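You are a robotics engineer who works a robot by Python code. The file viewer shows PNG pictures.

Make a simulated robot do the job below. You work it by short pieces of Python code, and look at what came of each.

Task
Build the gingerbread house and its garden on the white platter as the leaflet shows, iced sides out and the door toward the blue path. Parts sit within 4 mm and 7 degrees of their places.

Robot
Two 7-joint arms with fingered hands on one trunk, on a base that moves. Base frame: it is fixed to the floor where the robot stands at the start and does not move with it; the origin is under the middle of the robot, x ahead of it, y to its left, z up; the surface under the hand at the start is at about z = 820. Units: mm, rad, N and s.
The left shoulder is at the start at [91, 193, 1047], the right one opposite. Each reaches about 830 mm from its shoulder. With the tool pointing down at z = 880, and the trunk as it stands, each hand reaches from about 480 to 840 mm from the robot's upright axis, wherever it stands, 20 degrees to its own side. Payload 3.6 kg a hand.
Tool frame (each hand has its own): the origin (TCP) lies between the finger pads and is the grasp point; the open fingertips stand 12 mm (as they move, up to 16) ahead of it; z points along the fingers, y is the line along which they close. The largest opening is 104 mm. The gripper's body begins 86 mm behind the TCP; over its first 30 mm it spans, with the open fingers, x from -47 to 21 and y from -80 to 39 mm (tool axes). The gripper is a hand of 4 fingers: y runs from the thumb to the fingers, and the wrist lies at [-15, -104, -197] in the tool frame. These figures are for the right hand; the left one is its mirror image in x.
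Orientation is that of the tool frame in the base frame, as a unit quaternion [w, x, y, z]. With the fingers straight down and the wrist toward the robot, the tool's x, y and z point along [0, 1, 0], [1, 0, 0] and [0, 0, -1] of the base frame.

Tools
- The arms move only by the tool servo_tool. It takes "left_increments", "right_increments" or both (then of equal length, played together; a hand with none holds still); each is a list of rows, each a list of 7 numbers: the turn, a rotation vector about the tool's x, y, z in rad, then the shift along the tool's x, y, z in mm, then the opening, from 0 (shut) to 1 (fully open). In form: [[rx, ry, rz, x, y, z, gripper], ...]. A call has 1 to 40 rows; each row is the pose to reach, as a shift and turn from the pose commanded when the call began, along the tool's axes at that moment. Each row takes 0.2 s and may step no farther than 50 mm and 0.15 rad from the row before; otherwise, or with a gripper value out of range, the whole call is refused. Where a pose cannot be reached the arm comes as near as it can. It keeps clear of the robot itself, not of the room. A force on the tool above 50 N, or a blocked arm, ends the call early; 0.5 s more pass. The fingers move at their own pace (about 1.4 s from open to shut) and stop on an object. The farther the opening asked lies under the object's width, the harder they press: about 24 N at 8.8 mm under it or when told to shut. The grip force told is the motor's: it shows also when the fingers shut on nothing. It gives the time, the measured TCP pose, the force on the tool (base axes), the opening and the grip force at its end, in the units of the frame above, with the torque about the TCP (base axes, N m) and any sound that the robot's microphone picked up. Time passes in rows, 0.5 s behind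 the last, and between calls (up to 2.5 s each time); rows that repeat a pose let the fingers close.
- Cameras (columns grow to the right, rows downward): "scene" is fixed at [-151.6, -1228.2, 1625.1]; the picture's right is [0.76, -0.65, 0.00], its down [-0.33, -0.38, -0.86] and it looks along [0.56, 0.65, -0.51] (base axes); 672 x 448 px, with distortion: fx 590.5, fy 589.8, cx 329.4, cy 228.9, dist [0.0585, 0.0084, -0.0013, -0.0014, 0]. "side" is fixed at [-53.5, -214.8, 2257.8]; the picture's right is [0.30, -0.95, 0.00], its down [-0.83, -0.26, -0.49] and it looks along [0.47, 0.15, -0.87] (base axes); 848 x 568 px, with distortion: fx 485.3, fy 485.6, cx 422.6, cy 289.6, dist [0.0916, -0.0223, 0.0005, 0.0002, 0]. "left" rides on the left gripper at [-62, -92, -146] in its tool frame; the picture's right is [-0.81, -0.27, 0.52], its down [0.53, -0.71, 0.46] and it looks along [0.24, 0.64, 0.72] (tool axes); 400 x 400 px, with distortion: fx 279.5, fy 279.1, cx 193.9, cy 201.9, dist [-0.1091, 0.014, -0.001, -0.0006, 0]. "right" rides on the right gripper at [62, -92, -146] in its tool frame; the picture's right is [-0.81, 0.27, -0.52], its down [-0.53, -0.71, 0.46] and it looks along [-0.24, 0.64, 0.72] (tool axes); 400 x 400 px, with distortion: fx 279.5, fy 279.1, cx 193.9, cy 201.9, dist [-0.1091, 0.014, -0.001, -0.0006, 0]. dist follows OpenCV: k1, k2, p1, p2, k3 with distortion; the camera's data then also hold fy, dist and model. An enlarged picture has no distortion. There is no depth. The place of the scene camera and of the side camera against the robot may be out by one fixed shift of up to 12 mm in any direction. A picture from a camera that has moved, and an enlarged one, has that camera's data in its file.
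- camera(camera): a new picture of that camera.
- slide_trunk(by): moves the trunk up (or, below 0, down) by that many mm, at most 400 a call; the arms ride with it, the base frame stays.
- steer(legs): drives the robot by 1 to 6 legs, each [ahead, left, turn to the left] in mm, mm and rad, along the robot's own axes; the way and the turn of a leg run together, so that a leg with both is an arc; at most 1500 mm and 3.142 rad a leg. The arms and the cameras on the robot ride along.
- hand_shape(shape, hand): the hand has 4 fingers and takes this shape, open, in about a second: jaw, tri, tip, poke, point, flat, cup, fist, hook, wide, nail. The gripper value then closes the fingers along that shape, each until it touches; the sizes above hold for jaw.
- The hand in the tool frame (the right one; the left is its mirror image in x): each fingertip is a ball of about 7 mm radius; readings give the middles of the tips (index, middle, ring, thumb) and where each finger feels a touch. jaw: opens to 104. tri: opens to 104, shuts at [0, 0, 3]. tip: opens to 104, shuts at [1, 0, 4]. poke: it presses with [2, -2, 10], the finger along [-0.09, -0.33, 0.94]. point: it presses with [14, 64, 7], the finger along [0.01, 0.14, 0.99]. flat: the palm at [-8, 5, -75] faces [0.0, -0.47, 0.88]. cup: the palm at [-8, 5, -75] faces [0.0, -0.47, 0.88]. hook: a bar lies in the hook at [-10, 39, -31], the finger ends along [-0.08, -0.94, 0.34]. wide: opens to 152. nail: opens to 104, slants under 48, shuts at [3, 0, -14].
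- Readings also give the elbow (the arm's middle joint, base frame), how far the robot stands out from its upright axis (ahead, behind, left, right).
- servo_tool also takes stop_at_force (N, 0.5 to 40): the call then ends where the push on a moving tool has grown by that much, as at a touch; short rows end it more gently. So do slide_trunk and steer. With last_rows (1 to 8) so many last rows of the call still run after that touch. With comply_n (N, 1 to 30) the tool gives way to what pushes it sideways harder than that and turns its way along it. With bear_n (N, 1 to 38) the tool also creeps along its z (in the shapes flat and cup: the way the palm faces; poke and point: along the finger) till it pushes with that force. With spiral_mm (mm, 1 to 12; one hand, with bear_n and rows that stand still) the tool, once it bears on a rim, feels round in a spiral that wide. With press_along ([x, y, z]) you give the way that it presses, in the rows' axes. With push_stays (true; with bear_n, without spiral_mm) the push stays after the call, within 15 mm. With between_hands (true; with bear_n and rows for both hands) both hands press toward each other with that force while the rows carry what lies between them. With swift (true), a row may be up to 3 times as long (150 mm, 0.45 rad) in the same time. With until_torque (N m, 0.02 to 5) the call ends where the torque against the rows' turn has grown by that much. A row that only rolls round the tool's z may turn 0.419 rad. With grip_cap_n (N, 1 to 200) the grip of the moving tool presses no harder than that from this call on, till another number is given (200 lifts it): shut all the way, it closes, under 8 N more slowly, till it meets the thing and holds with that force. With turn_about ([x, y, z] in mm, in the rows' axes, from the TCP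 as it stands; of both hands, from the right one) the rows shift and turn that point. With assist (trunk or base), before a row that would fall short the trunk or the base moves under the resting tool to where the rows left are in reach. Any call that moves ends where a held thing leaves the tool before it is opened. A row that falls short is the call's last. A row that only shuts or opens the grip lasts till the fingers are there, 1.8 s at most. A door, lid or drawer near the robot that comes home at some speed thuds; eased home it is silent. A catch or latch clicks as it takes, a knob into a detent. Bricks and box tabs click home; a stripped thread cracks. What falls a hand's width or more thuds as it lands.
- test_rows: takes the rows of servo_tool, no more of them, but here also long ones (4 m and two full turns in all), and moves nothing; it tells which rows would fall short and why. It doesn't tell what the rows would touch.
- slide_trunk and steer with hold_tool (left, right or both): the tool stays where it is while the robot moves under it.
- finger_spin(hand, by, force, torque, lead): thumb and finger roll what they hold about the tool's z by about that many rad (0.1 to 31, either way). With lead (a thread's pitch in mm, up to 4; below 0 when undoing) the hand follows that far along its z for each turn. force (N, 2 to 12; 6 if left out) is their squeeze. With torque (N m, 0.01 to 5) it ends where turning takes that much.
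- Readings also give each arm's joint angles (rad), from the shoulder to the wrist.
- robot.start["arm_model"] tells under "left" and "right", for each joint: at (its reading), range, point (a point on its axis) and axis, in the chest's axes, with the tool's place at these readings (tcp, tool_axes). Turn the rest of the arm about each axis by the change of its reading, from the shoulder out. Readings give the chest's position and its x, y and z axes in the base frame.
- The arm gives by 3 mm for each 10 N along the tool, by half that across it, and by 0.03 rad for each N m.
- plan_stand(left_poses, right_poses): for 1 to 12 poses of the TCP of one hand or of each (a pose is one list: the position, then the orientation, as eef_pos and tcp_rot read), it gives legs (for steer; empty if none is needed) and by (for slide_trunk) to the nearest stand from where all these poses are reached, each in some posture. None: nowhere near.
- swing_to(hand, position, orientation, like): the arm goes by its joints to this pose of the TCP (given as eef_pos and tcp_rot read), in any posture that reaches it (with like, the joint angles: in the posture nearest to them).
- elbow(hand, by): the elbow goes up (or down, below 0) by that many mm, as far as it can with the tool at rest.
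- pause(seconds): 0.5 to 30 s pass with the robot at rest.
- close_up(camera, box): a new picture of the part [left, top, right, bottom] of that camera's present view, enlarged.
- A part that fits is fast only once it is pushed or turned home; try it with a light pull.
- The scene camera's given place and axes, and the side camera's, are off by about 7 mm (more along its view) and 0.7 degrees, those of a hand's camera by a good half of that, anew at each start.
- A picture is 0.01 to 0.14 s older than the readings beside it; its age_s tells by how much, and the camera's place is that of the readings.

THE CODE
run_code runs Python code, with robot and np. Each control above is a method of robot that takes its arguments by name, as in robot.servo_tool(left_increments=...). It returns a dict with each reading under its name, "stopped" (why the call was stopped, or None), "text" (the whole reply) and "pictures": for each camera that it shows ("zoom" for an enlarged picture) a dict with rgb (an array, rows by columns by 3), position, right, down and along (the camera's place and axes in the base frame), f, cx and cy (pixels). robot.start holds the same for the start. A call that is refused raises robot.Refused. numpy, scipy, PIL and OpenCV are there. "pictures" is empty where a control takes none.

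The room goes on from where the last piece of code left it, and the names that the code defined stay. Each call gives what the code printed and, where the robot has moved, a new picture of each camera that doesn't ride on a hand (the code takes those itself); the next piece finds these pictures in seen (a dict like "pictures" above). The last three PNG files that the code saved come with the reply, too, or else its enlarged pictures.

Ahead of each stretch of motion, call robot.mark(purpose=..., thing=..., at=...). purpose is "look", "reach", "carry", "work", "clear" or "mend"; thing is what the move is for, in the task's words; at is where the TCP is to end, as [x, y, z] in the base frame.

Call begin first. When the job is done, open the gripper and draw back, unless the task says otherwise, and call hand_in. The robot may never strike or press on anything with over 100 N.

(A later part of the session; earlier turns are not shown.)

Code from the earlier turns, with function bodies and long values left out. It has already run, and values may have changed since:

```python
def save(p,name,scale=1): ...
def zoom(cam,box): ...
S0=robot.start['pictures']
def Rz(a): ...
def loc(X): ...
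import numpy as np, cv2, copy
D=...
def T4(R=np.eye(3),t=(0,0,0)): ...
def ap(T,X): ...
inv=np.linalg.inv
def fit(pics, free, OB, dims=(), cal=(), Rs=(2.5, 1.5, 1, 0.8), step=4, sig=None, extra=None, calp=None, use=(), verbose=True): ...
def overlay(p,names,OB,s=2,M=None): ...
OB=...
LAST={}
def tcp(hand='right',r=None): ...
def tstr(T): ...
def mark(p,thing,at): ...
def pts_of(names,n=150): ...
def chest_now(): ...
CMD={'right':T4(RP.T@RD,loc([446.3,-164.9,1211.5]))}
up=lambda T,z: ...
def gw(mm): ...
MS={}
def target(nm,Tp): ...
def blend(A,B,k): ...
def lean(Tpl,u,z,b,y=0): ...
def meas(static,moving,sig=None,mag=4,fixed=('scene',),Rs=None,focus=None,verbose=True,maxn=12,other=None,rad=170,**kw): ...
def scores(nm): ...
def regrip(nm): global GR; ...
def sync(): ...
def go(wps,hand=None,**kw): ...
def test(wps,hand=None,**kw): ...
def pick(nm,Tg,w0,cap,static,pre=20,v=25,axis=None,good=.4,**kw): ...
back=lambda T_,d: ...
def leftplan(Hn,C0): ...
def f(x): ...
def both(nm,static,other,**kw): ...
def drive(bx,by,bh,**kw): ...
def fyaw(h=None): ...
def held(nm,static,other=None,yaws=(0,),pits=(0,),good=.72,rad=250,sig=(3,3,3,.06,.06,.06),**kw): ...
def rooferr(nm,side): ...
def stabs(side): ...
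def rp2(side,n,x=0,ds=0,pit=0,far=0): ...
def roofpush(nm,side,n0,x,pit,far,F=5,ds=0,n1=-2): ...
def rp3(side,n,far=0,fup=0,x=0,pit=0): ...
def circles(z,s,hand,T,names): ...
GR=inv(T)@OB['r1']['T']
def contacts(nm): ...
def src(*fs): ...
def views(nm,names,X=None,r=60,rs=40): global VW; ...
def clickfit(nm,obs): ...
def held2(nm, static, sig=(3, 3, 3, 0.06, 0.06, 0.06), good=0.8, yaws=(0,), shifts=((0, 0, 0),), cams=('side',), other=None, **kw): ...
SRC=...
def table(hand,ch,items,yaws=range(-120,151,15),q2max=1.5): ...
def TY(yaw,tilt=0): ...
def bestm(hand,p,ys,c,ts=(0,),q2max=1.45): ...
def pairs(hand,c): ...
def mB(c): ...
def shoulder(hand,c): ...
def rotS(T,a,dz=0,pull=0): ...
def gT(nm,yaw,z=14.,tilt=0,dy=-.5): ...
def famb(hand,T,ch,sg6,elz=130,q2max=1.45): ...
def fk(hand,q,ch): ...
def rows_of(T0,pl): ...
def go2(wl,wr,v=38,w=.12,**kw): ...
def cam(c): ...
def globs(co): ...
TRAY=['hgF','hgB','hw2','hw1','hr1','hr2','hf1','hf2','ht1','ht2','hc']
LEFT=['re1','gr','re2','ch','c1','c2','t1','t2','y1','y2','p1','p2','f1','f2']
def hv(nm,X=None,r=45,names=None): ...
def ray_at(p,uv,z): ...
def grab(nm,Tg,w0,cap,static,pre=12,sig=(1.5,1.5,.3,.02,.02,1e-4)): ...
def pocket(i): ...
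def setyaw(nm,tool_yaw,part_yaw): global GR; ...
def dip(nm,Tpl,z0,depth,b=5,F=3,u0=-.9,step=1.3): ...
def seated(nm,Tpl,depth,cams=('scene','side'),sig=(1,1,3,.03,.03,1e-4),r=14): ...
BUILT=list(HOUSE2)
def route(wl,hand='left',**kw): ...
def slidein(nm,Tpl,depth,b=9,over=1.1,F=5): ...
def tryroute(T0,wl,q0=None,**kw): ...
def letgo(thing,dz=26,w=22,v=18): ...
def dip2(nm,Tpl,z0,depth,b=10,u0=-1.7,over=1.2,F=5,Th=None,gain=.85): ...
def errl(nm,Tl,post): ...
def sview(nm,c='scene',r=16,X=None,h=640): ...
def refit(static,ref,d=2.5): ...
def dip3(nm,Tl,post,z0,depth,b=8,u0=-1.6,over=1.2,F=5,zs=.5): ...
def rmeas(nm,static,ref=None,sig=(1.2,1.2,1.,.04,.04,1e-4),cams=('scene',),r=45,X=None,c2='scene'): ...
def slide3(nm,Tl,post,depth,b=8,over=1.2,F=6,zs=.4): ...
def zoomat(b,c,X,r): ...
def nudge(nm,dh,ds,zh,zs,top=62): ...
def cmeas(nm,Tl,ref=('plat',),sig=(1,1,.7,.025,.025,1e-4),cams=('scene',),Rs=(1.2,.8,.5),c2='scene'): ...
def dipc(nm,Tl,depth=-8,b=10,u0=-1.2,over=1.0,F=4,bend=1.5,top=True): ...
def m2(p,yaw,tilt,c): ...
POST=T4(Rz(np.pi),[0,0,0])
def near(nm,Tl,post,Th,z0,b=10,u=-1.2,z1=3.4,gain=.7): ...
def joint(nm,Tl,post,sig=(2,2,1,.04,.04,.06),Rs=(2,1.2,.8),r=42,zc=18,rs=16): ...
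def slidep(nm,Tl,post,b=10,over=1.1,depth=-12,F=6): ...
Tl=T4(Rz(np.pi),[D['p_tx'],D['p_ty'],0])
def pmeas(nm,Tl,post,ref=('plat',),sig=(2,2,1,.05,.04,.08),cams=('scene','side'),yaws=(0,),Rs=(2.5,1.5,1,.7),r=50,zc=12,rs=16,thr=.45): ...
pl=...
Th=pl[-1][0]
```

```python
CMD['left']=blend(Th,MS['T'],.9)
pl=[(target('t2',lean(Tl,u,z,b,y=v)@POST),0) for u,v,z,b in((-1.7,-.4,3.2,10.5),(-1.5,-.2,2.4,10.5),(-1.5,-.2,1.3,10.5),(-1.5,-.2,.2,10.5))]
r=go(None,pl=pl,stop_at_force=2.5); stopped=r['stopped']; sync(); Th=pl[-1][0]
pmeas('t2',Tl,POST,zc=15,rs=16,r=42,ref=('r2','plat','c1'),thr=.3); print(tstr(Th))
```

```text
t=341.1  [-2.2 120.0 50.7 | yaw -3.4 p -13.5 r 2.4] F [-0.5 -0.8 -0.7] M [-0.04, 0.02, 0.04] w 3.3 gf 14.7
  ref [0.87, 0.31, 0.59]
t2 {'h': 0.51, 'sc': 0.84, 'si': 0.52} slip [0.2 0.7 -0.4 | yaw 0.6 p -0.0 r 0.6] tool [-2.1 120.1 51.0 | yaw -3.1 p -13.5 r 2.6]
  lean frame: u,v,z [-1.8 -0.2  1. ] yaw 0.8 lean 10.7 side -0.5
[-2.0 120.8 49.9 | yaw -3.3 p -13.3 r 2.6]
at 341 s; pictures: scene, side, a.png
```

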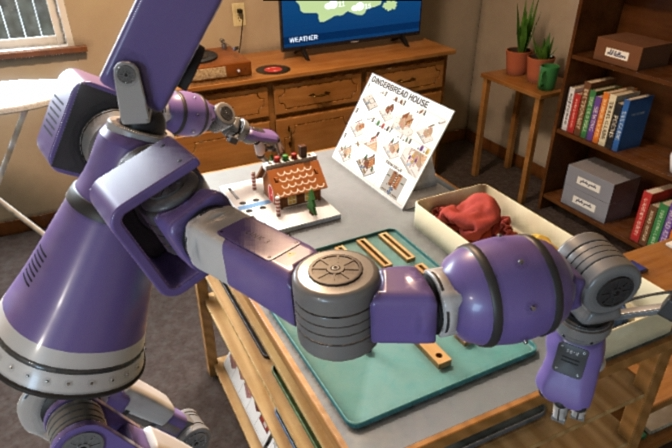

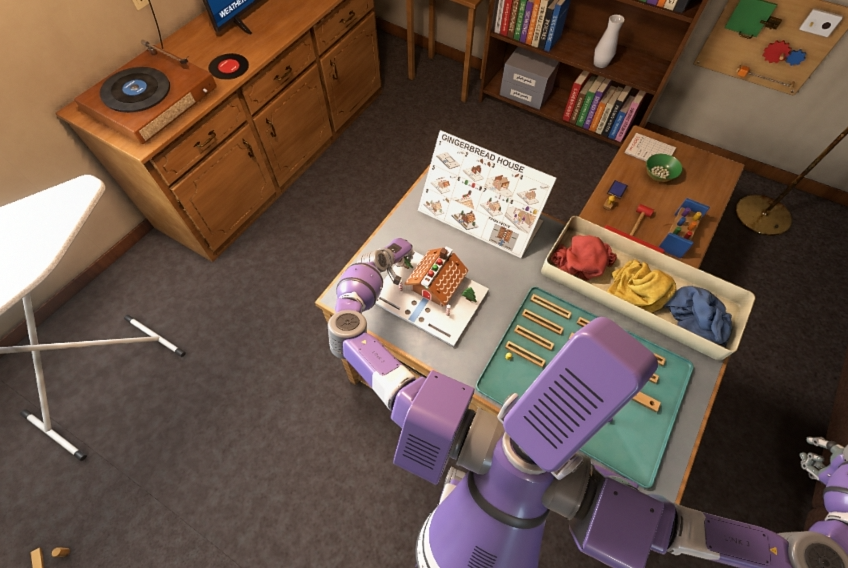

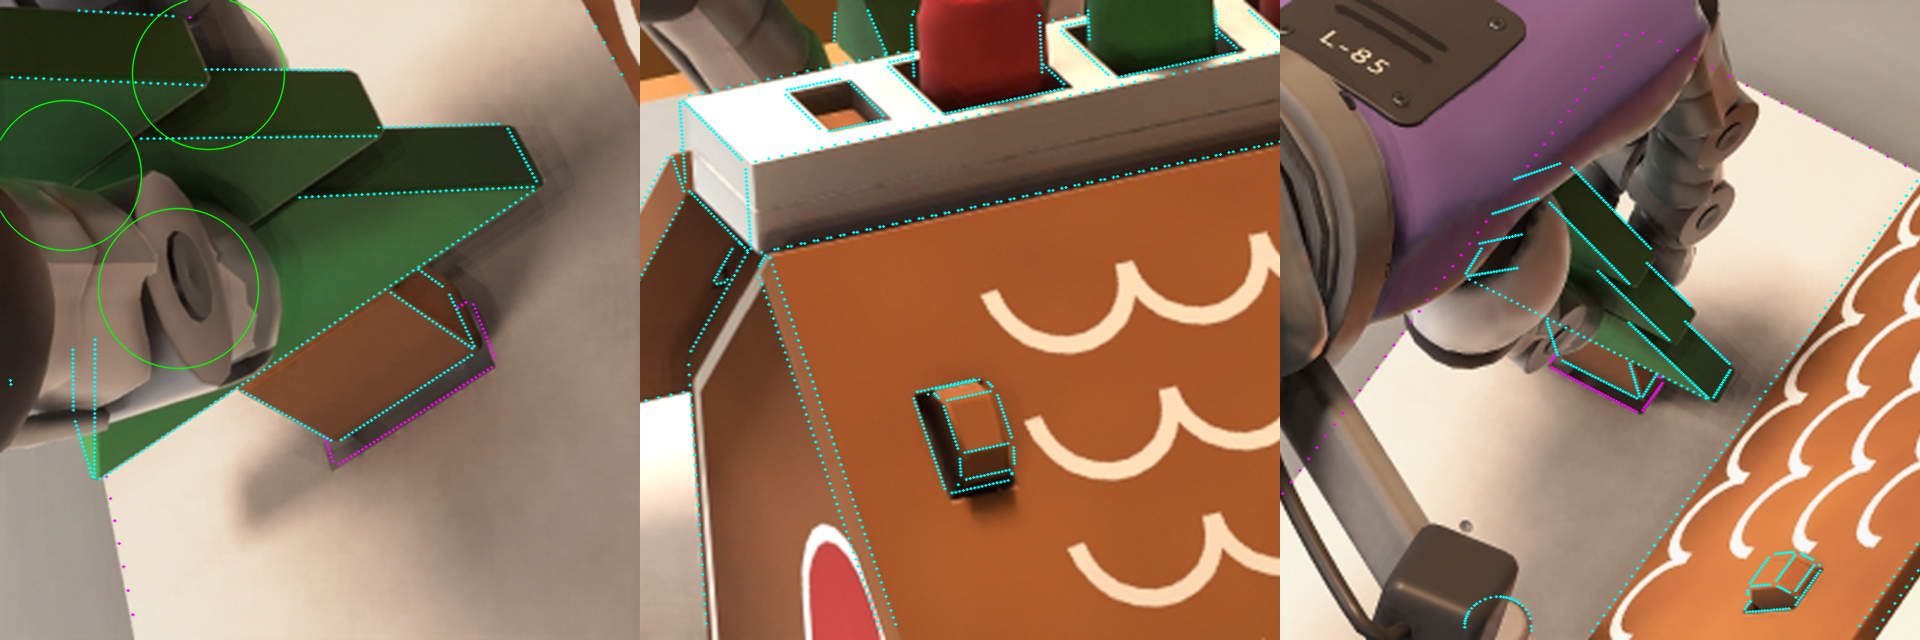

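```python
def slidep(nm,Tl,post,b=10,over=1.1,depth=-12,F=6,z0=None):
    e=(inv(Tl)@OB[nm]['T'])[:3,3]; pl=[]
    if z0 is None: z0=min(e[2],.4)
    else: pl=[(e[0],z0,b)]
    us=np.linspace(e[0],over,4)[1:]; pl+=[(u,z0+dz,b) for u,dz in zip(us,(-.2,-.6,-1.1))]; z=z0-1.1
    pl+=[(over*.8,z-1.1,b*.85),(over*.4,z-2.3,b*.65),(0,z-3.7,b*.45),(0,z-5.3,b*.25),(0,z-7,b*.08)]; z-=7
    pl+=[(0,zz,0) for zz in list(np.arange(z-1.8,depth+.5,-1.8))+[depth]]
    r=go(None,pl=[(target(nm,lean(Tl,u,z,bb)@post),0) for u,z,bb in pl],stop_at_force=F); sync(); return r
slidep('t2',Tl,POST,b=10.5,z0=-.1,depth=-11.8); pmeas('t2',Tl,POST,zc=15,rs=16,r=42,ref=('r2','plat','c1'),thr=.3)
```

```text
t=343.2 STOP:stopped in row 8 ( force [-0.1 120.3 49.9 | yaw -4.1 p -9.3 r 2.0] F [-1.  -0.5  1.4] M [0.01, 0.02, -0.01] w 2.0 gf 14.1
  ref [0.9, 0.44, 0.5]
t2 {'h': 0.46, 'sc': 0.53, 'si': 0.32} slip [-0.1 -1.8 0.1 | yaw 0.7 p -1.1 r -1.6] tool [-0.7 121.9 50.4 | yaw -3.8 p -9.4 r 2.0]
  lean frame: u,v,z [ 0.4  0.1 -0.1] yaw 0.7 lean 7.6 side 1.5
at 343 s; pictures: scene, side, a.png
```

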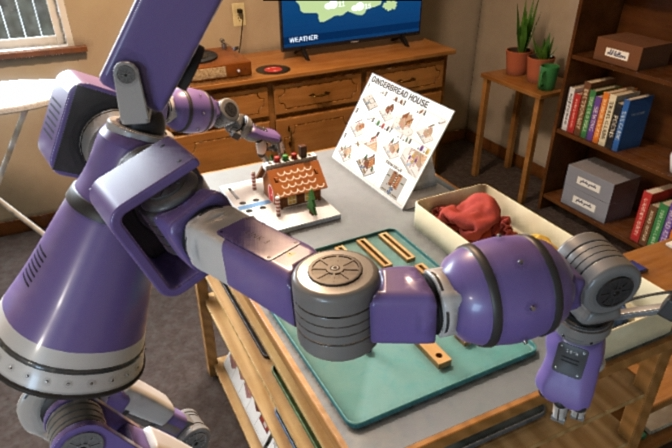

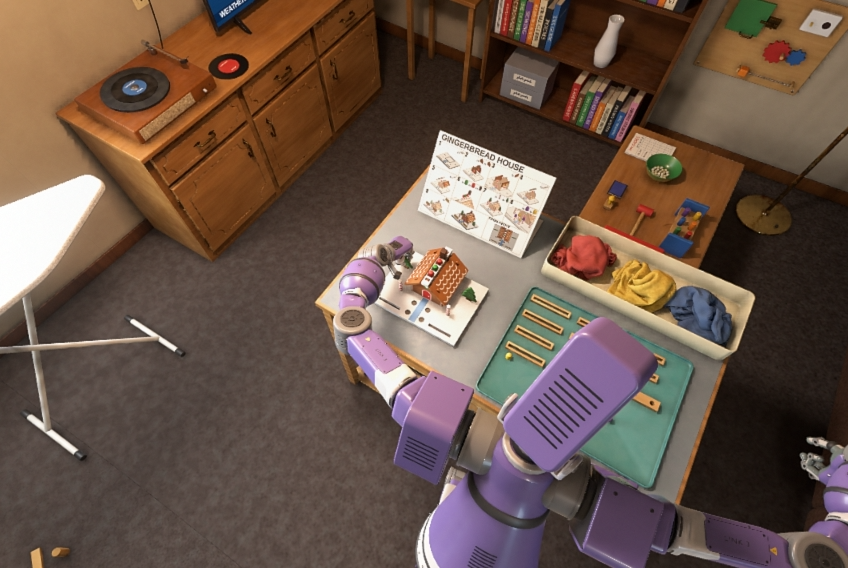

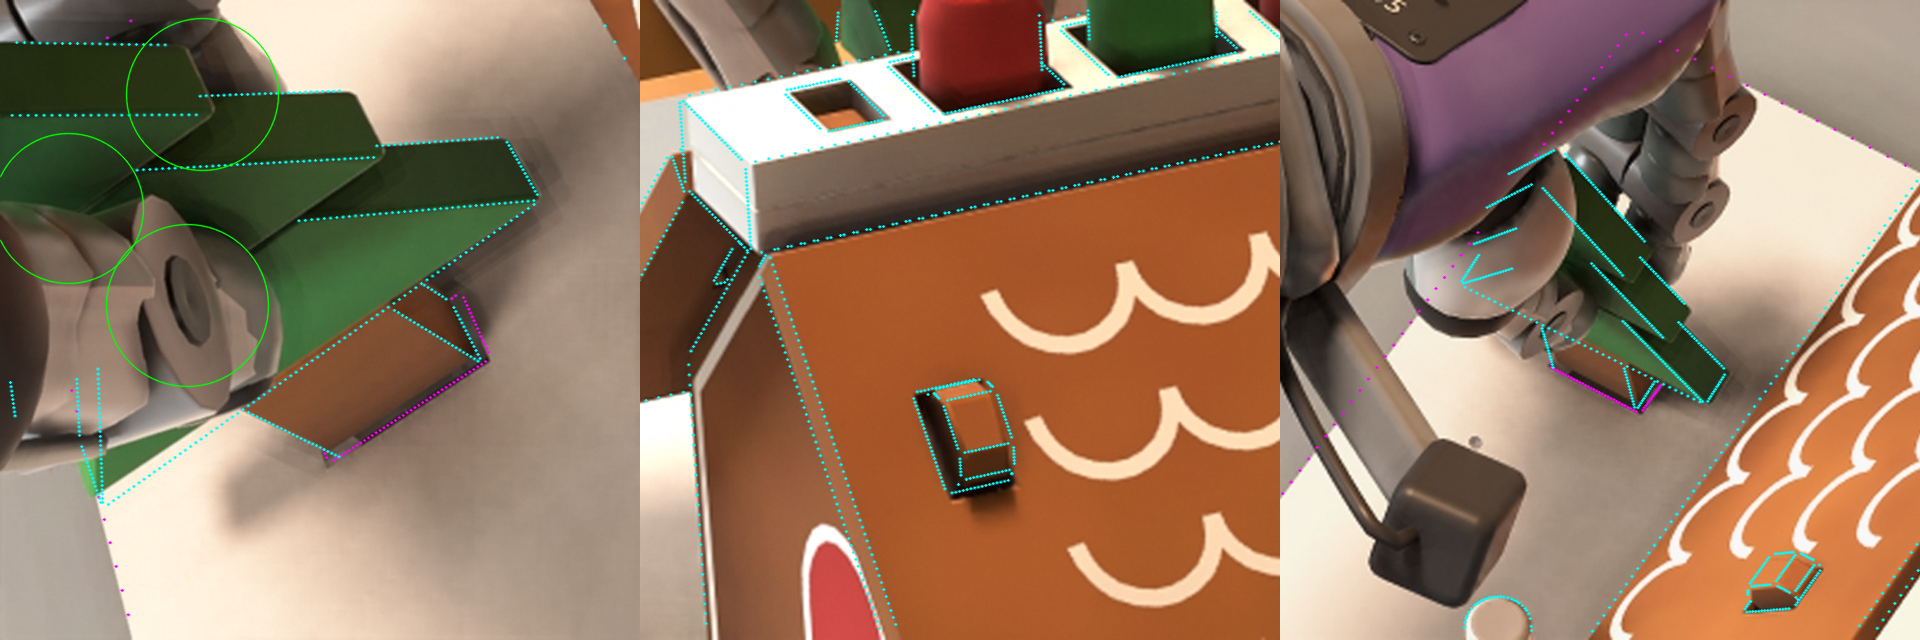

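```python
P0=OB['t2']['T'].copy(); out=[]
for yw in(0,-2,-4,2):
  for dx in(0,.8):
    OB['t2']['T']=P0@T4(Rz(np.radians(yw)),[dx,0,0]); fit(MS['H']+MS['F'],{'t2':[2,2,1,.05,.04,.08]},OB,Rs=(1.2,.8,.6),verbose=False,step=3); s=scores('t2'); out.append((s['h']*2+s['si'],OB['t2']['T'].copy())); print(yw,dx,s,end=''); errl('t2',Tl,POST)
OB['t2']['T']=max(out,key=lambda o:o[0])[1]; regrip('t2'); errl('t2',Tl,POST); contacts('t2'); print(LAST['left_fingertips'])
X=Tl[:3,3]+[0,0,3]; z=zoomat(MS['b'],'left',X,20); z2=zoomat(S0['side'],'side',X,7)
save(np.hstack([overlay(z,MS['names'],OB,1.6),cv2.resize(z['rgb'],(640,640),interpolation=cv2.INTER_CUBIC),cv2.resize(z2['rgb'],(640,430))[np.clip(np.arange(640),0,429)]]),'a.png')
```

```text
0 0 {'h': 0.46, 'sc': 0.71, 'si': 0.34}  lean frame: u,v,z [ 0.4  0.1 -0. ] yaw 0.7 lean 7.8 side 1.4
0 0.8 {'h': 0.45, 'sc': 0.58, 'si': 0.35}  lean frame: u,v,z [ 0.4  0.1 -0.1] yaw 0.7 lean 7.7 side 1.4
-2 0 {'h': 0.46, 'sc': 0.68, 'si': 0.31}  lean frame: u,v,z [ 0.4  0.1 -0. ] yaw 0.7 lean 7.8 side 1.4
-2 0.8 {'h': 0.46, 'sc': 0.67, 'si': 0.35}  lean frame: u,v,z [ 0.4  0.1 -0. ] yaw 0.6 lean 7.7 side 1.4
-4 0 {'h': 0.46, 'sc': 0.62, 'si': 0.35}  lean frame: u,v,z [ 0.4  0.1 -0. ] yaw 0.7 lean 7.8 side 1.4
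-4 0.8 {'h': 0.46, 'sc': 0.69, 'si': 0.35}  lean frame: u,v,z [ 0.4  0.1 -0. ] yaw 0.6 lean 7.8 side 1.4
2 0 {'h': 0.46, 'sc': 0.6, 'si': 0.33}  lean frame: u,v,z [ 0.4  0.1 -0.1] yaw 0.7 lean 7.8 side 1.3
2 0.8 {'h': 0.46, 'sc': 0.66, 'si': 0.34}  lean frame: u,v,z [ 0.4  0.1 -0.1] yaw 0.7 lean 7.7 side 1.4
  lean frame: u,v,z [ 0.4  0.1 -0. ] yaw 0.6 lean 7.7 side 1.4
  touch in part [[4.2, -10.3, 46.5], [4.9, 5.8, 46.9], [-3.1, 0.1, 47.0]]
[[-8.7, 8.6, 4.2], [7.6, 5.6, 4.2], [25.5, -4.1, -64.7], [-1.3, -10.2, 2.9]]
at 343 s; pictures: a.png
```

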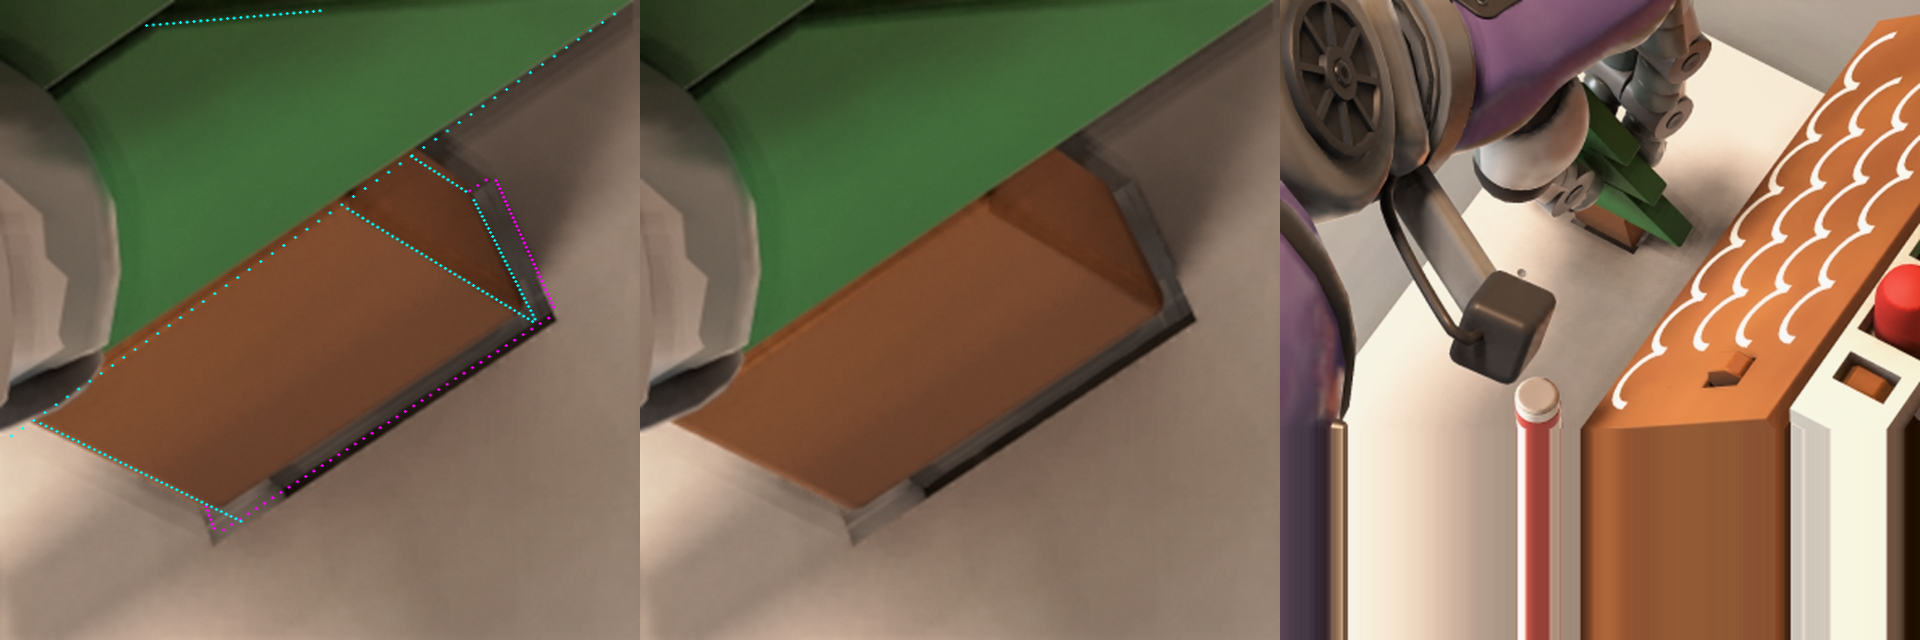

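```python
OB['t2']['T']=T4(np.eye(3),[1.2,0,0])@OB['t2']['T']; regrip('t2'); errl('t2',Tl,POST)
rows=[(.5,.1,9),(1.9,0,10),(3,-.2,10),(3.2,-1,10),(2.6,-2.1,9),(1.7,-3.3,7),(.8,-4.7,5),(.2,-6.3,3),(0,-8,1.2),(0,-9.8,0),(0,-11.8,0)]
r=go(None,pl=[(target('t2',lean(Tl,u,z,bb)@POST),0) for u,z,bb in rows],stop_at_force=6); sync()
pmeas('t2',Tl,POST,zc=15,rs=16,r=42,ref=('r2','plat','c1'),thr=.3)
```

```text
lean frame: u,v,z [-0.8  0.1 -0. ] yaw 0.6 lean 7.7 side 1.4
t=345.8  [7.4 121.0 39.5 | yaw -4.5 p -1.8 r 2.8] F [0.1 0.3 0.6] M [-0.03, 0.02, 0.0] w 2.2 gf 14.2
  ref [0.91, 0.6, 0.59]
t2 {'h': 0.62, 'sc': 0.0, 'si': 0.36} slip [-1.1 0.8 -0.6 | yaw -1.2 p 0.8 r 0.7] tool [6.4 120.8 39.6 | yaw -4.4 p -1.8 r 2.7]
  lean frame: u,v,z [ -0.3  -0.7 -11.9] yaw -1.1 lean -0.6 side -0.7
at 346 s; pictures: scene, side, a.png
```

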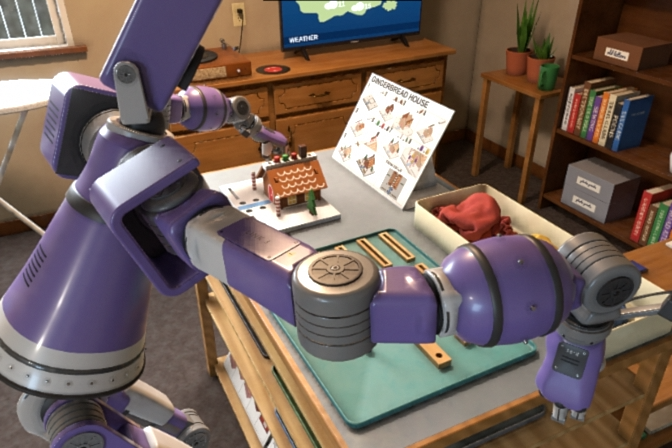

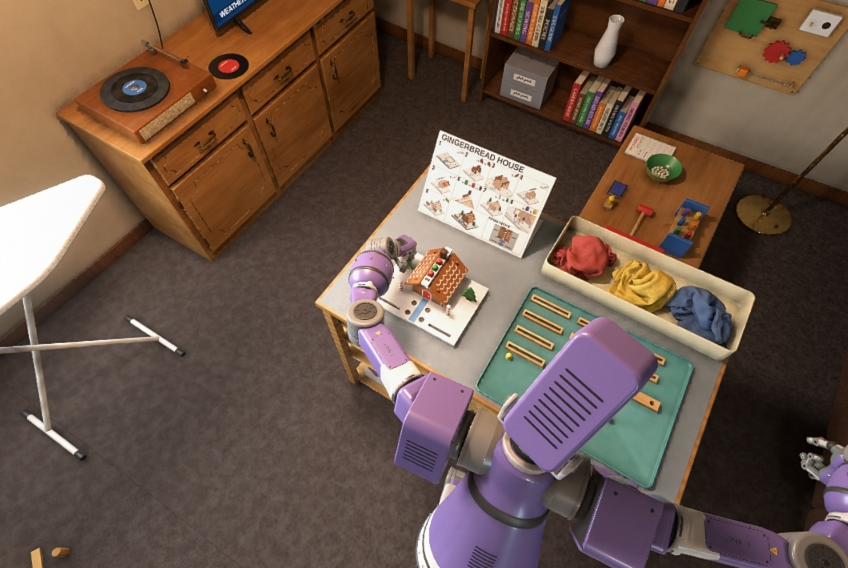

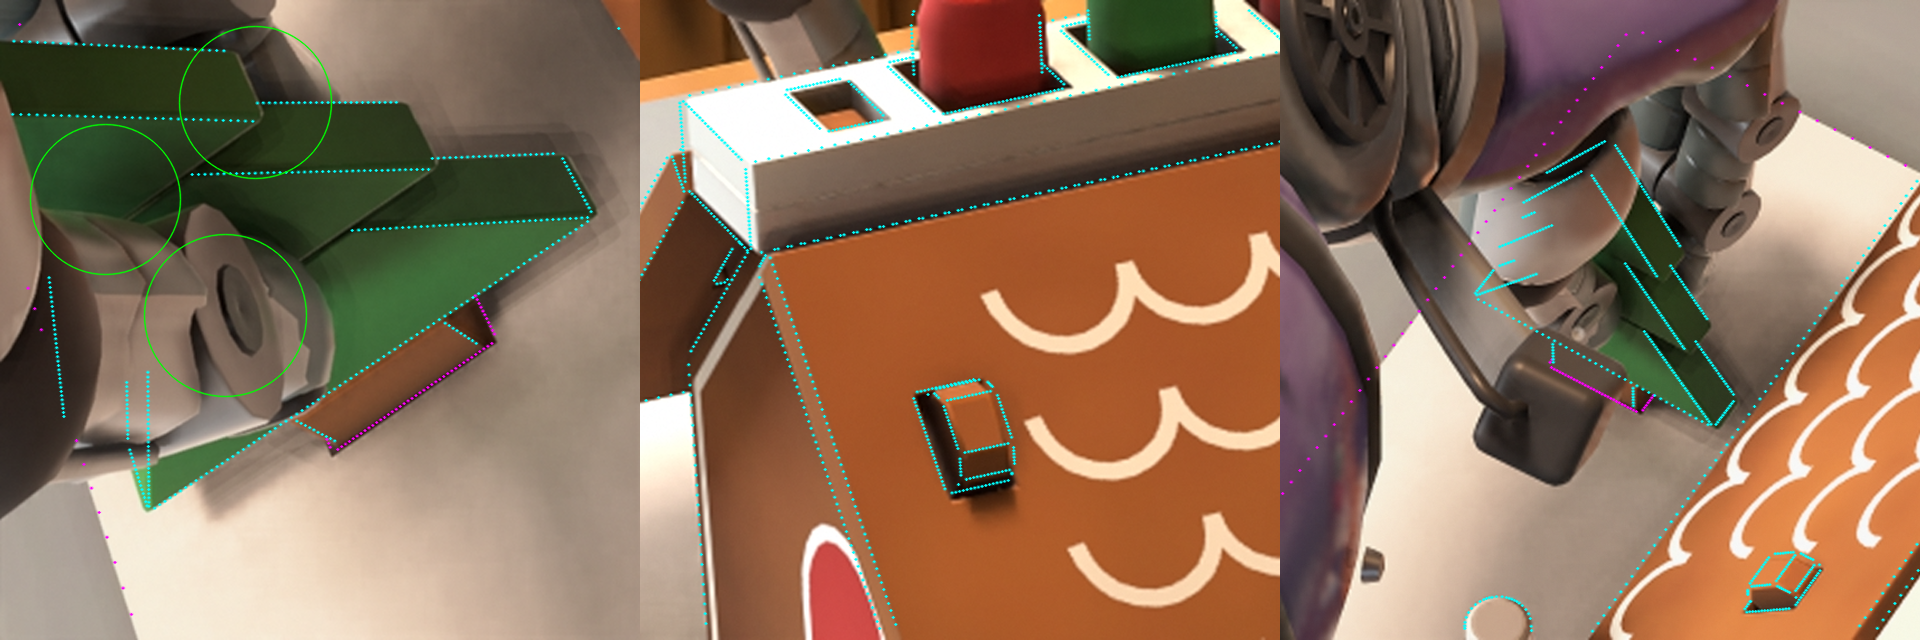

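```python
z1=zoom('side',[478,172,558,252]); z2=zoom('scene',[362,140,442,205])
save(np.hstack([cv2.resize(z1['rgb'],None,fx=1.3,fy=1.3,interpolation=cv2.INTER_CUBIC)[:738],cv2.resize(z2['rgb'],None,fx=738/448,fy=738/448,interpolation=cv2.INTER_CUBIC)[:738]]),'a.png')
T0=up(tcp('left'),56); Tg=gT('y1',82,dy=-1.4)
wl=[(T4(blend(T0,Tg,.15)[:3,:3],[-45,105,138]),gw(22)),(T4(blend(T0,Tg,.4)[:3,:3],[-100,0,160]),gw(22)),(T4(blend(T0,Tg,.8)[:3,:3],[-105,-200,115]),gw(22)),(up(Tg,50),gw(22)),(up(Tg,27),gw(22))]
print(tryroute(T0,wl),test([(T0,0)]+wl))
```

```text
('15 rows, margin 0.08 q2 0.30..1.53', [-193.0, -163.0, 337.0], [1.9, 0.3, -1.9, 1.8, 1.2, -1.8, 2.9]) every row is in reach
at 346 s; pictures: scene, side
```

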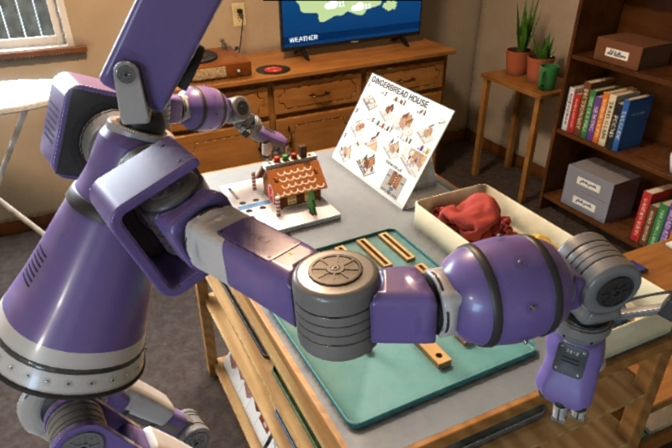

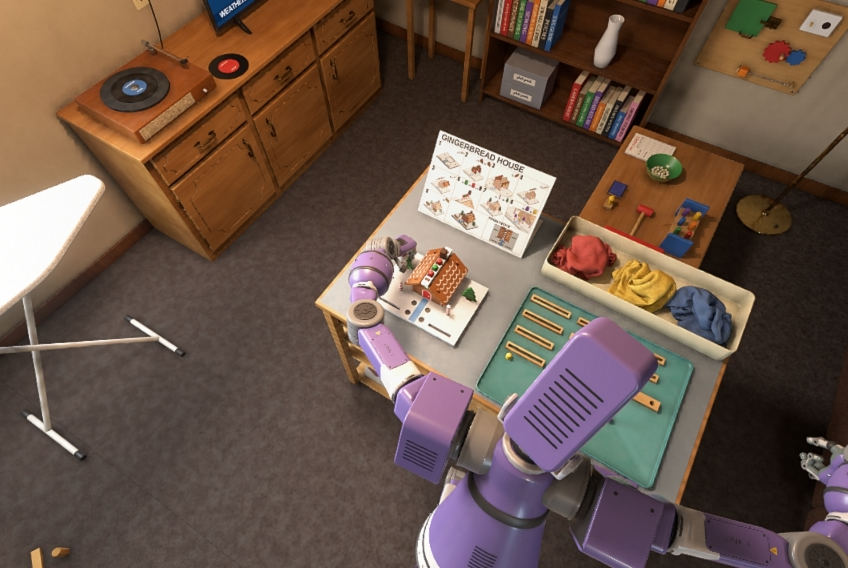

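```python
z1=zoom('side',[478,172,558,252]); z2=zoom('scene',[362,140,442,205]); print(z1['rgb'].shape,z2['rgb'].shape)
A_=cv2.resize(z1['rgb'],(1075,720),interpolation=cv2.INTER_CUBIC); save(A_,'leaf1.png'); save(z2,'leaf2.png',1.5)
cC=chest_now()
for n in('y1','y2','p1','p2'): print(n,[(y,m2(SRC[n],y,0,cC)) for y in(-110,-95,-80,-60,-30,0,30,60,70,80,90)])
```

```text
(572, 848, 3) (448, 672, 3)
y1 [(-110, 0.91), (-95, 0.83), (-80, 0.72), (-60, 0.57), (-30, 0.4), (0, 0.34), (30, 0.4), (60, 0.32), (70, 0.24), (80, 0.16), (90, 0.07)]
y2 [(-110, 0.58), (-95, 0.67), (-80, 0.74), (-60, 0.78), (-30, 0.75), (0, 0.61), (30, 0.41), (60, 0.23), (70, 0.18), (80, 0.14), (90, -1.0)]
p1 [(-110, 0.8), (-95, 0.87), (-80, 0.75), (-60, 0.62), (-30, 0.5), (0, 0.52), (30, 0.43), (60, 0.26), (70, 0.18), (80, 0.11), (90, 0.02)]
p2 [(-110, 0.29), (-95, 0.36), (-80, 0.4), (-60, 0.4), (-30, 0.32), (0, 0.15), (30, -1.0), (60, -1.0), (70, -1.0), (80, -1), (90, -1)]
at 346 s; pictures: leaf1.png, leaf2.png
```

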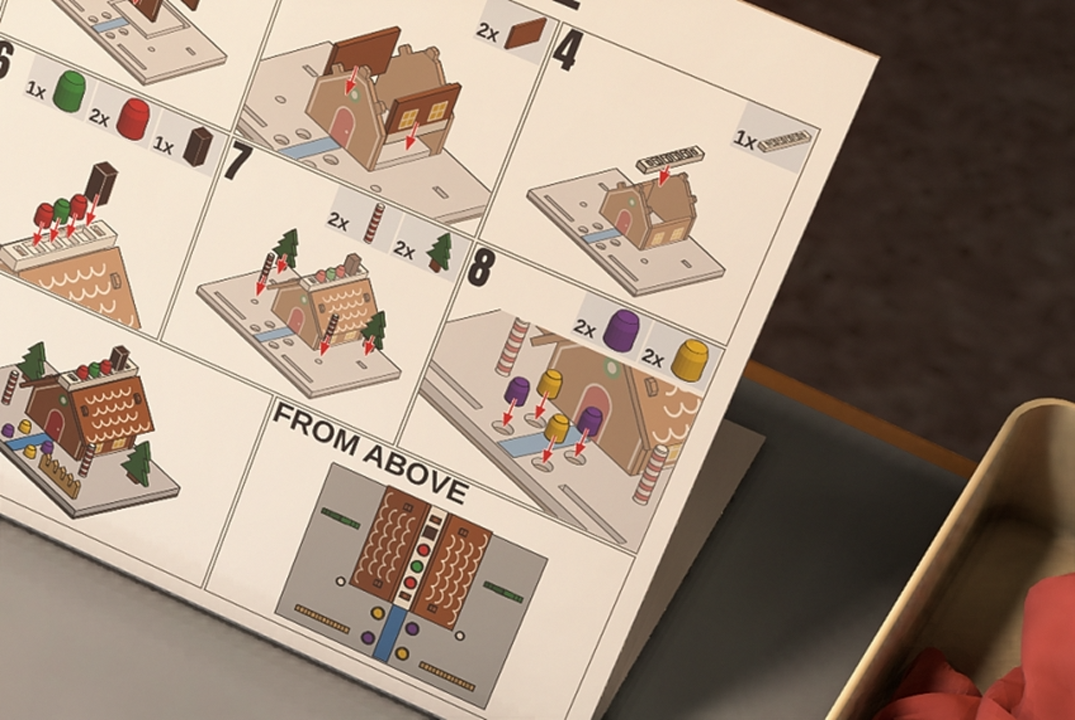

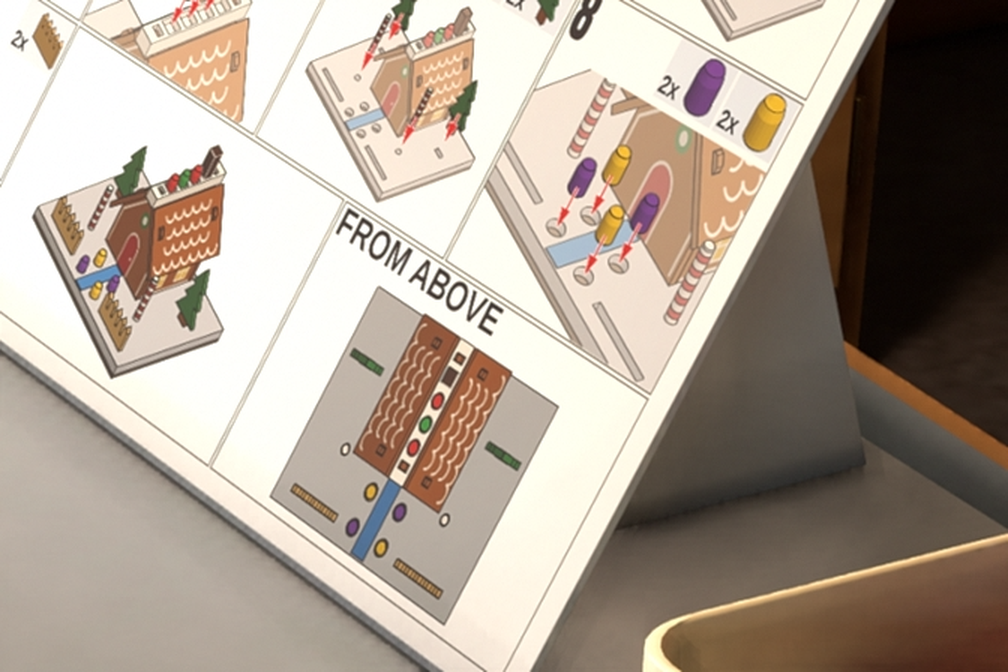

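```python
TplT=Tl@POST; CMD['left']=tcp('left')
letgo('tree',dz=56,w=22,v=22); LEFT.remove('t2')
T0=CMD['left']=tcp('left'); Tg=gT('y1',77,dy=-2)
wl=[(T4(blend(T0,Tg,.15)[:3,:3],[-45,105,138]),gw(22)),(T4(blend(T0,Tg,.4)[:3,:3],[-100,0,160]),gw(22)),(T4(blend(T0,Tg,.8)[:3,:3],[-105,-200,115]),gw(22)),(up(Tg,50),gw(22)),(up(Tg,27),gw(22))]
print(test(wl+[(Tg,gw(22))])); pl=route(wl); mark('reach','yellow gumdrop',Tg[:3,3]); go(None,pl=pl); Th=pl[-1][0]; print(np.round(LAST['left_joint angles'],2),loc(LAST['left_elbow']).round())
seated('t2',TplT,-11.3,sig=(.5,1,1.5,.05,.05,.04),r=26); BUILT.append('t2')
T=meas(TRAY+LEFT+['plat'],[],fixed=(),focus=OB['y1']['T'][:3,3],rad=260); save(np.hstack([overlay(MS['b'],MS['names'],OB,1.6),hv('y1')]),'a.png'); print(tstr(Tg))
```

```text
t=348.3  [6.2 120.5 93.1 | yaw -4.5 p -1.8 r 2.8] F [ 0.1  0.2 -0.2] M [-0.01, -0.01, -0.05] w 21.7 gf 0.0
every row is in reach
15 rows, margin 0.16 q2 0.33..1.54 lowest elbow [-193. -159.  337.] [ 1.9  0.3 -2.   1.9  1.2 -1.8  2.8] every row is in reach
t=351.8  [-106.4 -323.9 30.8 | yaw 76.8 p 0.2 r 0.3] F [-0.4 -0.8 -0.4] M [-0.01, 0.01, -0.01] w 21.7 gf 0.1
[ 1.9  0.3 -2.   1.9  1.2 -1.8  2.8] [-194. -158.  340.]
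t2 [5.1 121.9 -11.1 | yaw 1.0 p -0.0 r -0.1] sd [0.41, 0.34, 0.77, 0.35, 0.25, 0.52] {'side': '191/219 0.10'}
  off [  0.1  -0.2 -11.1] tilt -0.0 -0.1
tool [-105.9 -323.3 31.8 | yaw 76.9 p 0.3 r 0.4] camoff [ 1.1 -2.7 -0.3] [-0.1, 0.03, -0.09]
[-105.5 -324.0 3.2 | yaw 77.0 p 0.0 r 0.0]
at 352 s; pictures: scene, side, s.png, a.png
```

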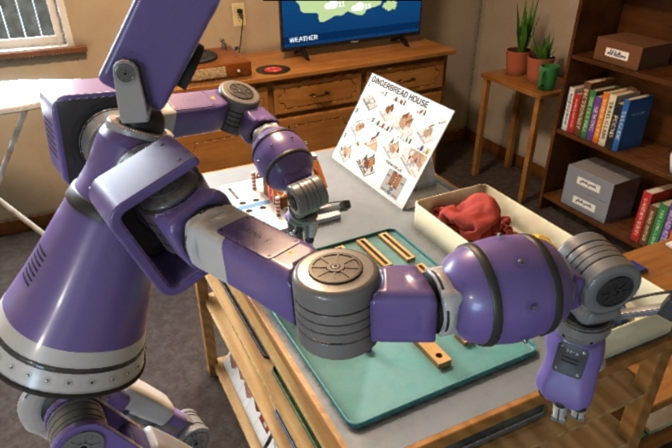

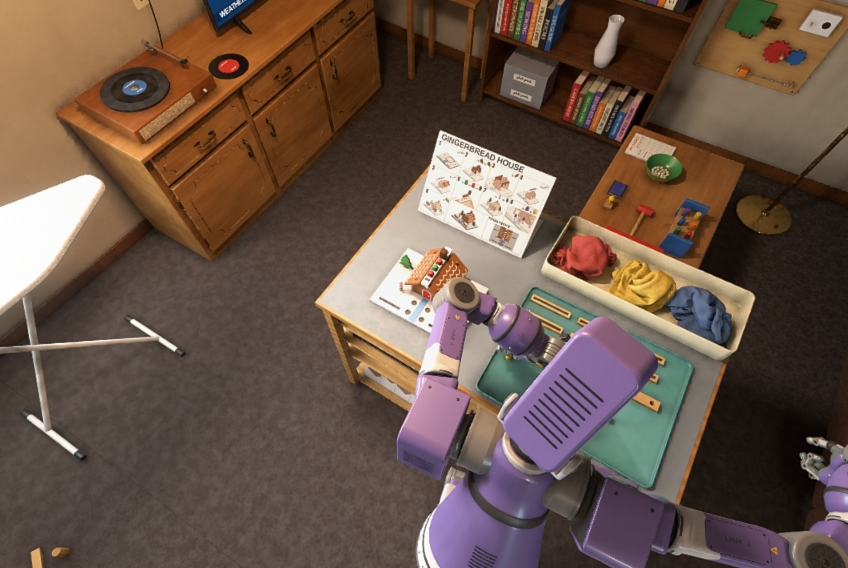

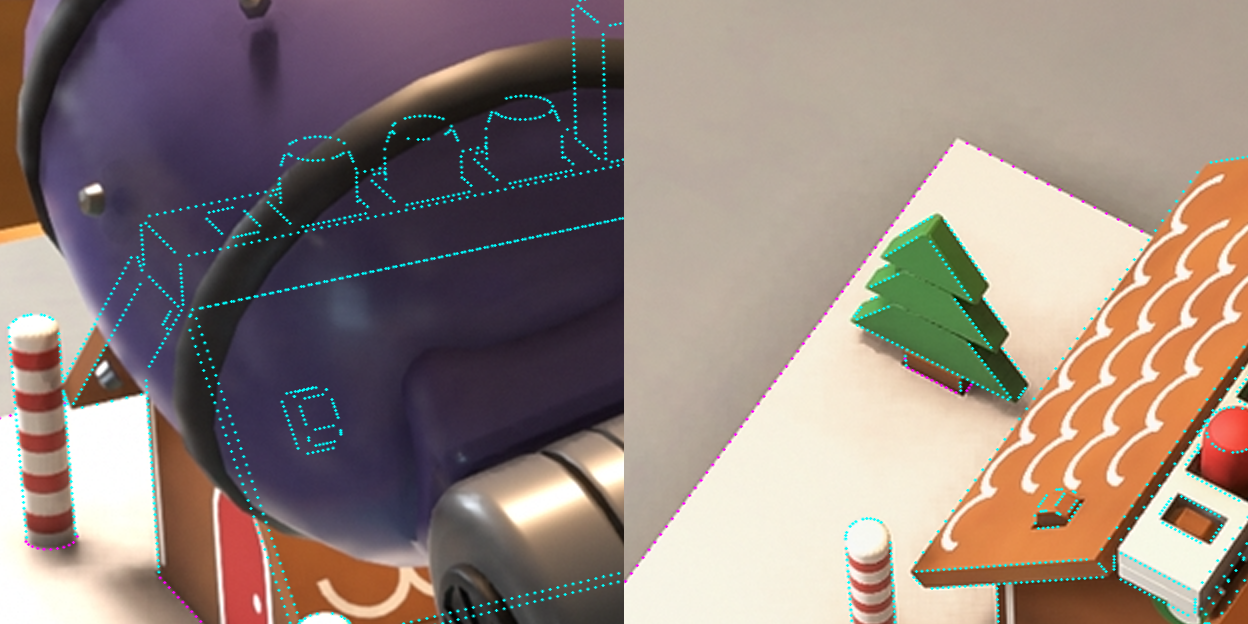

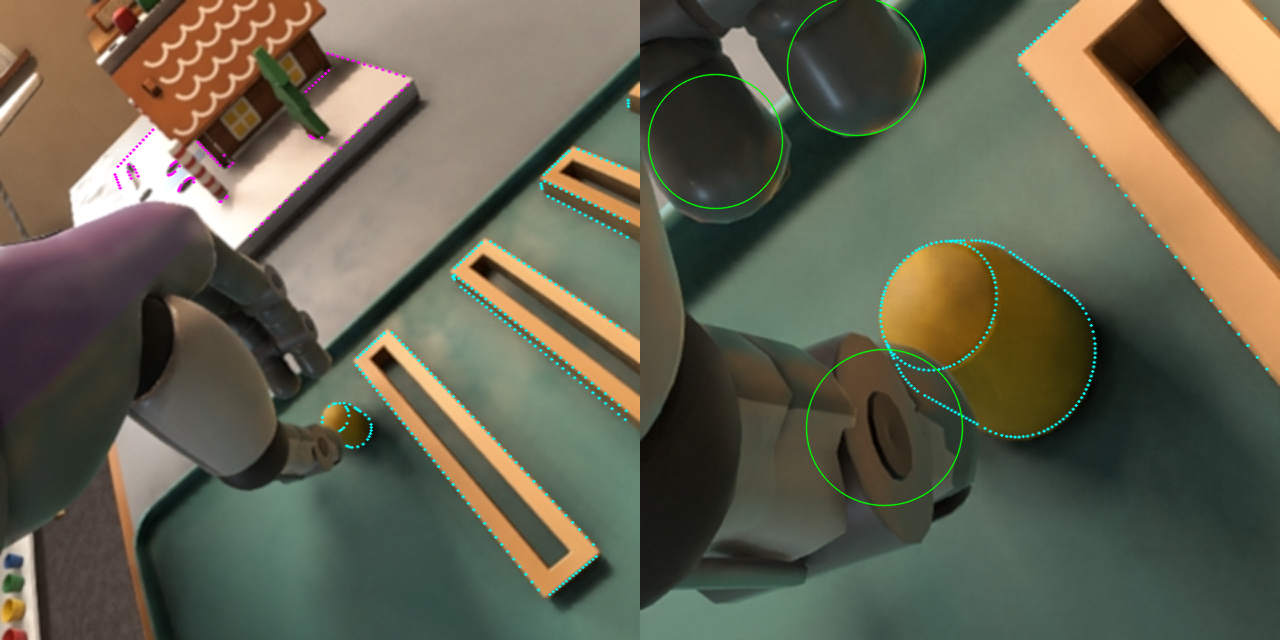

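```python
def caps_of(T,w=12):
    m=np.array([-1,1,1]); th=np.array([0,-w/2-7.5,2.7]); cs=[(th,th+[0,-8,-22],9.5),(th+[0,-8,-22],[-3,-38-w*.15,-50],12),([-3,-38-w*.15,-50],[-3,-42,-90],19),([-13,-35,-115],[-13,10,-110],34),([-15,-60,-130],[-15,-104,-197],46),([62,-92,-146],[62,-92,-147],26),([20,-85,-150],[62,-92,-146],16),([-25,-7,-58],[-25,40,-50],11),([-25,40,-50],[-25,30,-90],11)]
    for x in(9,-9): t=np.array([x,w/2+7,4]); cs+=[(t,t+[0,14,-16],8.5),(t+[0,14,-16],[x+2,42+w*.15,-40],10),([x+2,42+w*.15,-40],[x+2,30,-90],11)]
    return [(ap(T,np.array(a,float)*m),ap(T,np.array(b,float)*m),r) for a,b,r in cs]
def obst(names):
    X=[pts_of([n],500) for n in names if n not in('plat','c1','c2')]
    for n in('c1','c2'):
        if n in names: X.append(ap(OB[n]['T'],np.array([[6*np.cos(a),6*np.sin(a),z] for a in np.linspace(0,6.28,12) for z in np.linspace(10,69.5,16)])))
    for n in('r1','r2'):
        if n in names: X.append(ap(OB[n]['T'],np.array([[-3.4,y,z] for y in np.linspace(-78,78,27) for z in np.linspace(0,84,15)])))
    return np.concatenate(X)
def gap(pl,names,w=12):
    X=obst(names); out=[]; Ts=[p[0] for p in pl]; Ts=[blend(a,b,k) for a,b in zip(Ts[:-1],Ts[1:]) for k in(0,.5)]+[Ts[-1]]
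    for T in Ts:
        d=1e9
        for a,b,r in caps_of(T,w):
            ab=b-a; t=np.clip((X-a)@ab/(ab@ab),0,1); d=min(d,np.linalg.norm(X-a-t[:,None]*ab,axis=1).min()-r)
        out.append(d)
    return np.round(out).astype(int).tolist()
CMD['left']=blend(Th,MS['T'],.6)
grab('y1',Tg,22,12,TRAY+LEFT+['plat'])
assert 8<LAST['left_gripper_width']<16 and abs(GR[0,3])<3
Tl=T4(Rz(np.pi),[D['p_d1'],D['p_dy'],0]); setyaw('y1',88,180); Th=target('y1',lean(Tl,-1.5,11,12)); T0=CMD['left']; print(tstr(Th))
wl=[(up(T0,28),0),(T4(blend(T0,Th,.5)[:3,:3],[-135,-170,82]),0),(T4(blend(T0,Th,.9)[:3,:3],[-138,-30,70]),0),(T4(Th[:3,:3],Th[:3,3]+[-6,-2,13]),0),(Th,0)]
pl=route(wl,v=36); print(gap(pl,BUILT)); print('end',gap([(target('y1',lean(Tl,0,-4,b)),0) for b in(12,9,6,0)],BUILT,w=22))
```

```text
t=354.4  [-107.6 -325.3 4.7 | yaw 76.7 p -0.2 r -0.3] F [ 0.4  0.7 -0.4] M [0.01, 0.02, -0.03] w 10.8 gf 12.1
  tips [[-8.1, 11.5, 3.5], [7.9, 10.6, 4.7], [25.2, -5.8, -61.5], [0.0, -13.6, 1.5]] [[-6.1, 8.0, 4.0], [4.6, 6.9, 5.2], None, [-0.1, -8.0, 2.6]]
y1 [-105.8 -323.2 -14.5 | yaw -0.0 p 0.1 r -0.6] {'h': 0.59} moved [-0.8 -1.1  0. ] tool [-106.8 -324.3 4.2 | yaw 76.8 p -0.0 r -0.2] in tool [-0.6 1.3 18.7 | yaw 166.8 p -0.3 r 179.4]
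  touch in part [[6.8, 5.1, 14.7], [-3.9, 6.5, 13.5], [-2.7, -9.1, 15.9]]
  tips in part [[9.5, 8.0, 15.3], [-6.3, 10.8, 14.0], [-4.1, -14.6, 17.0]]
[-103.1 24.5 29.1 | yaw 88.2 p -1.1 r -12.1]
13 rows, margin 0.12 q2 0.32..1.28 lowest elbow [-196. -161.  328.] [ 1.9  1.2 -2.   1.9  0.7 -1.4  2.4] every row is in reach
[157, 160, 161, 153, 146, 131, 118, 105, 93, 81, 68, 57, 48, 39, 36, 40, 40, 41, 43, 36, 29, 21, 13, 11, 9]
end [11, 10, 8, 7, 5, 2, -1]
at 354 s; pictures: scene, side, a.png
```

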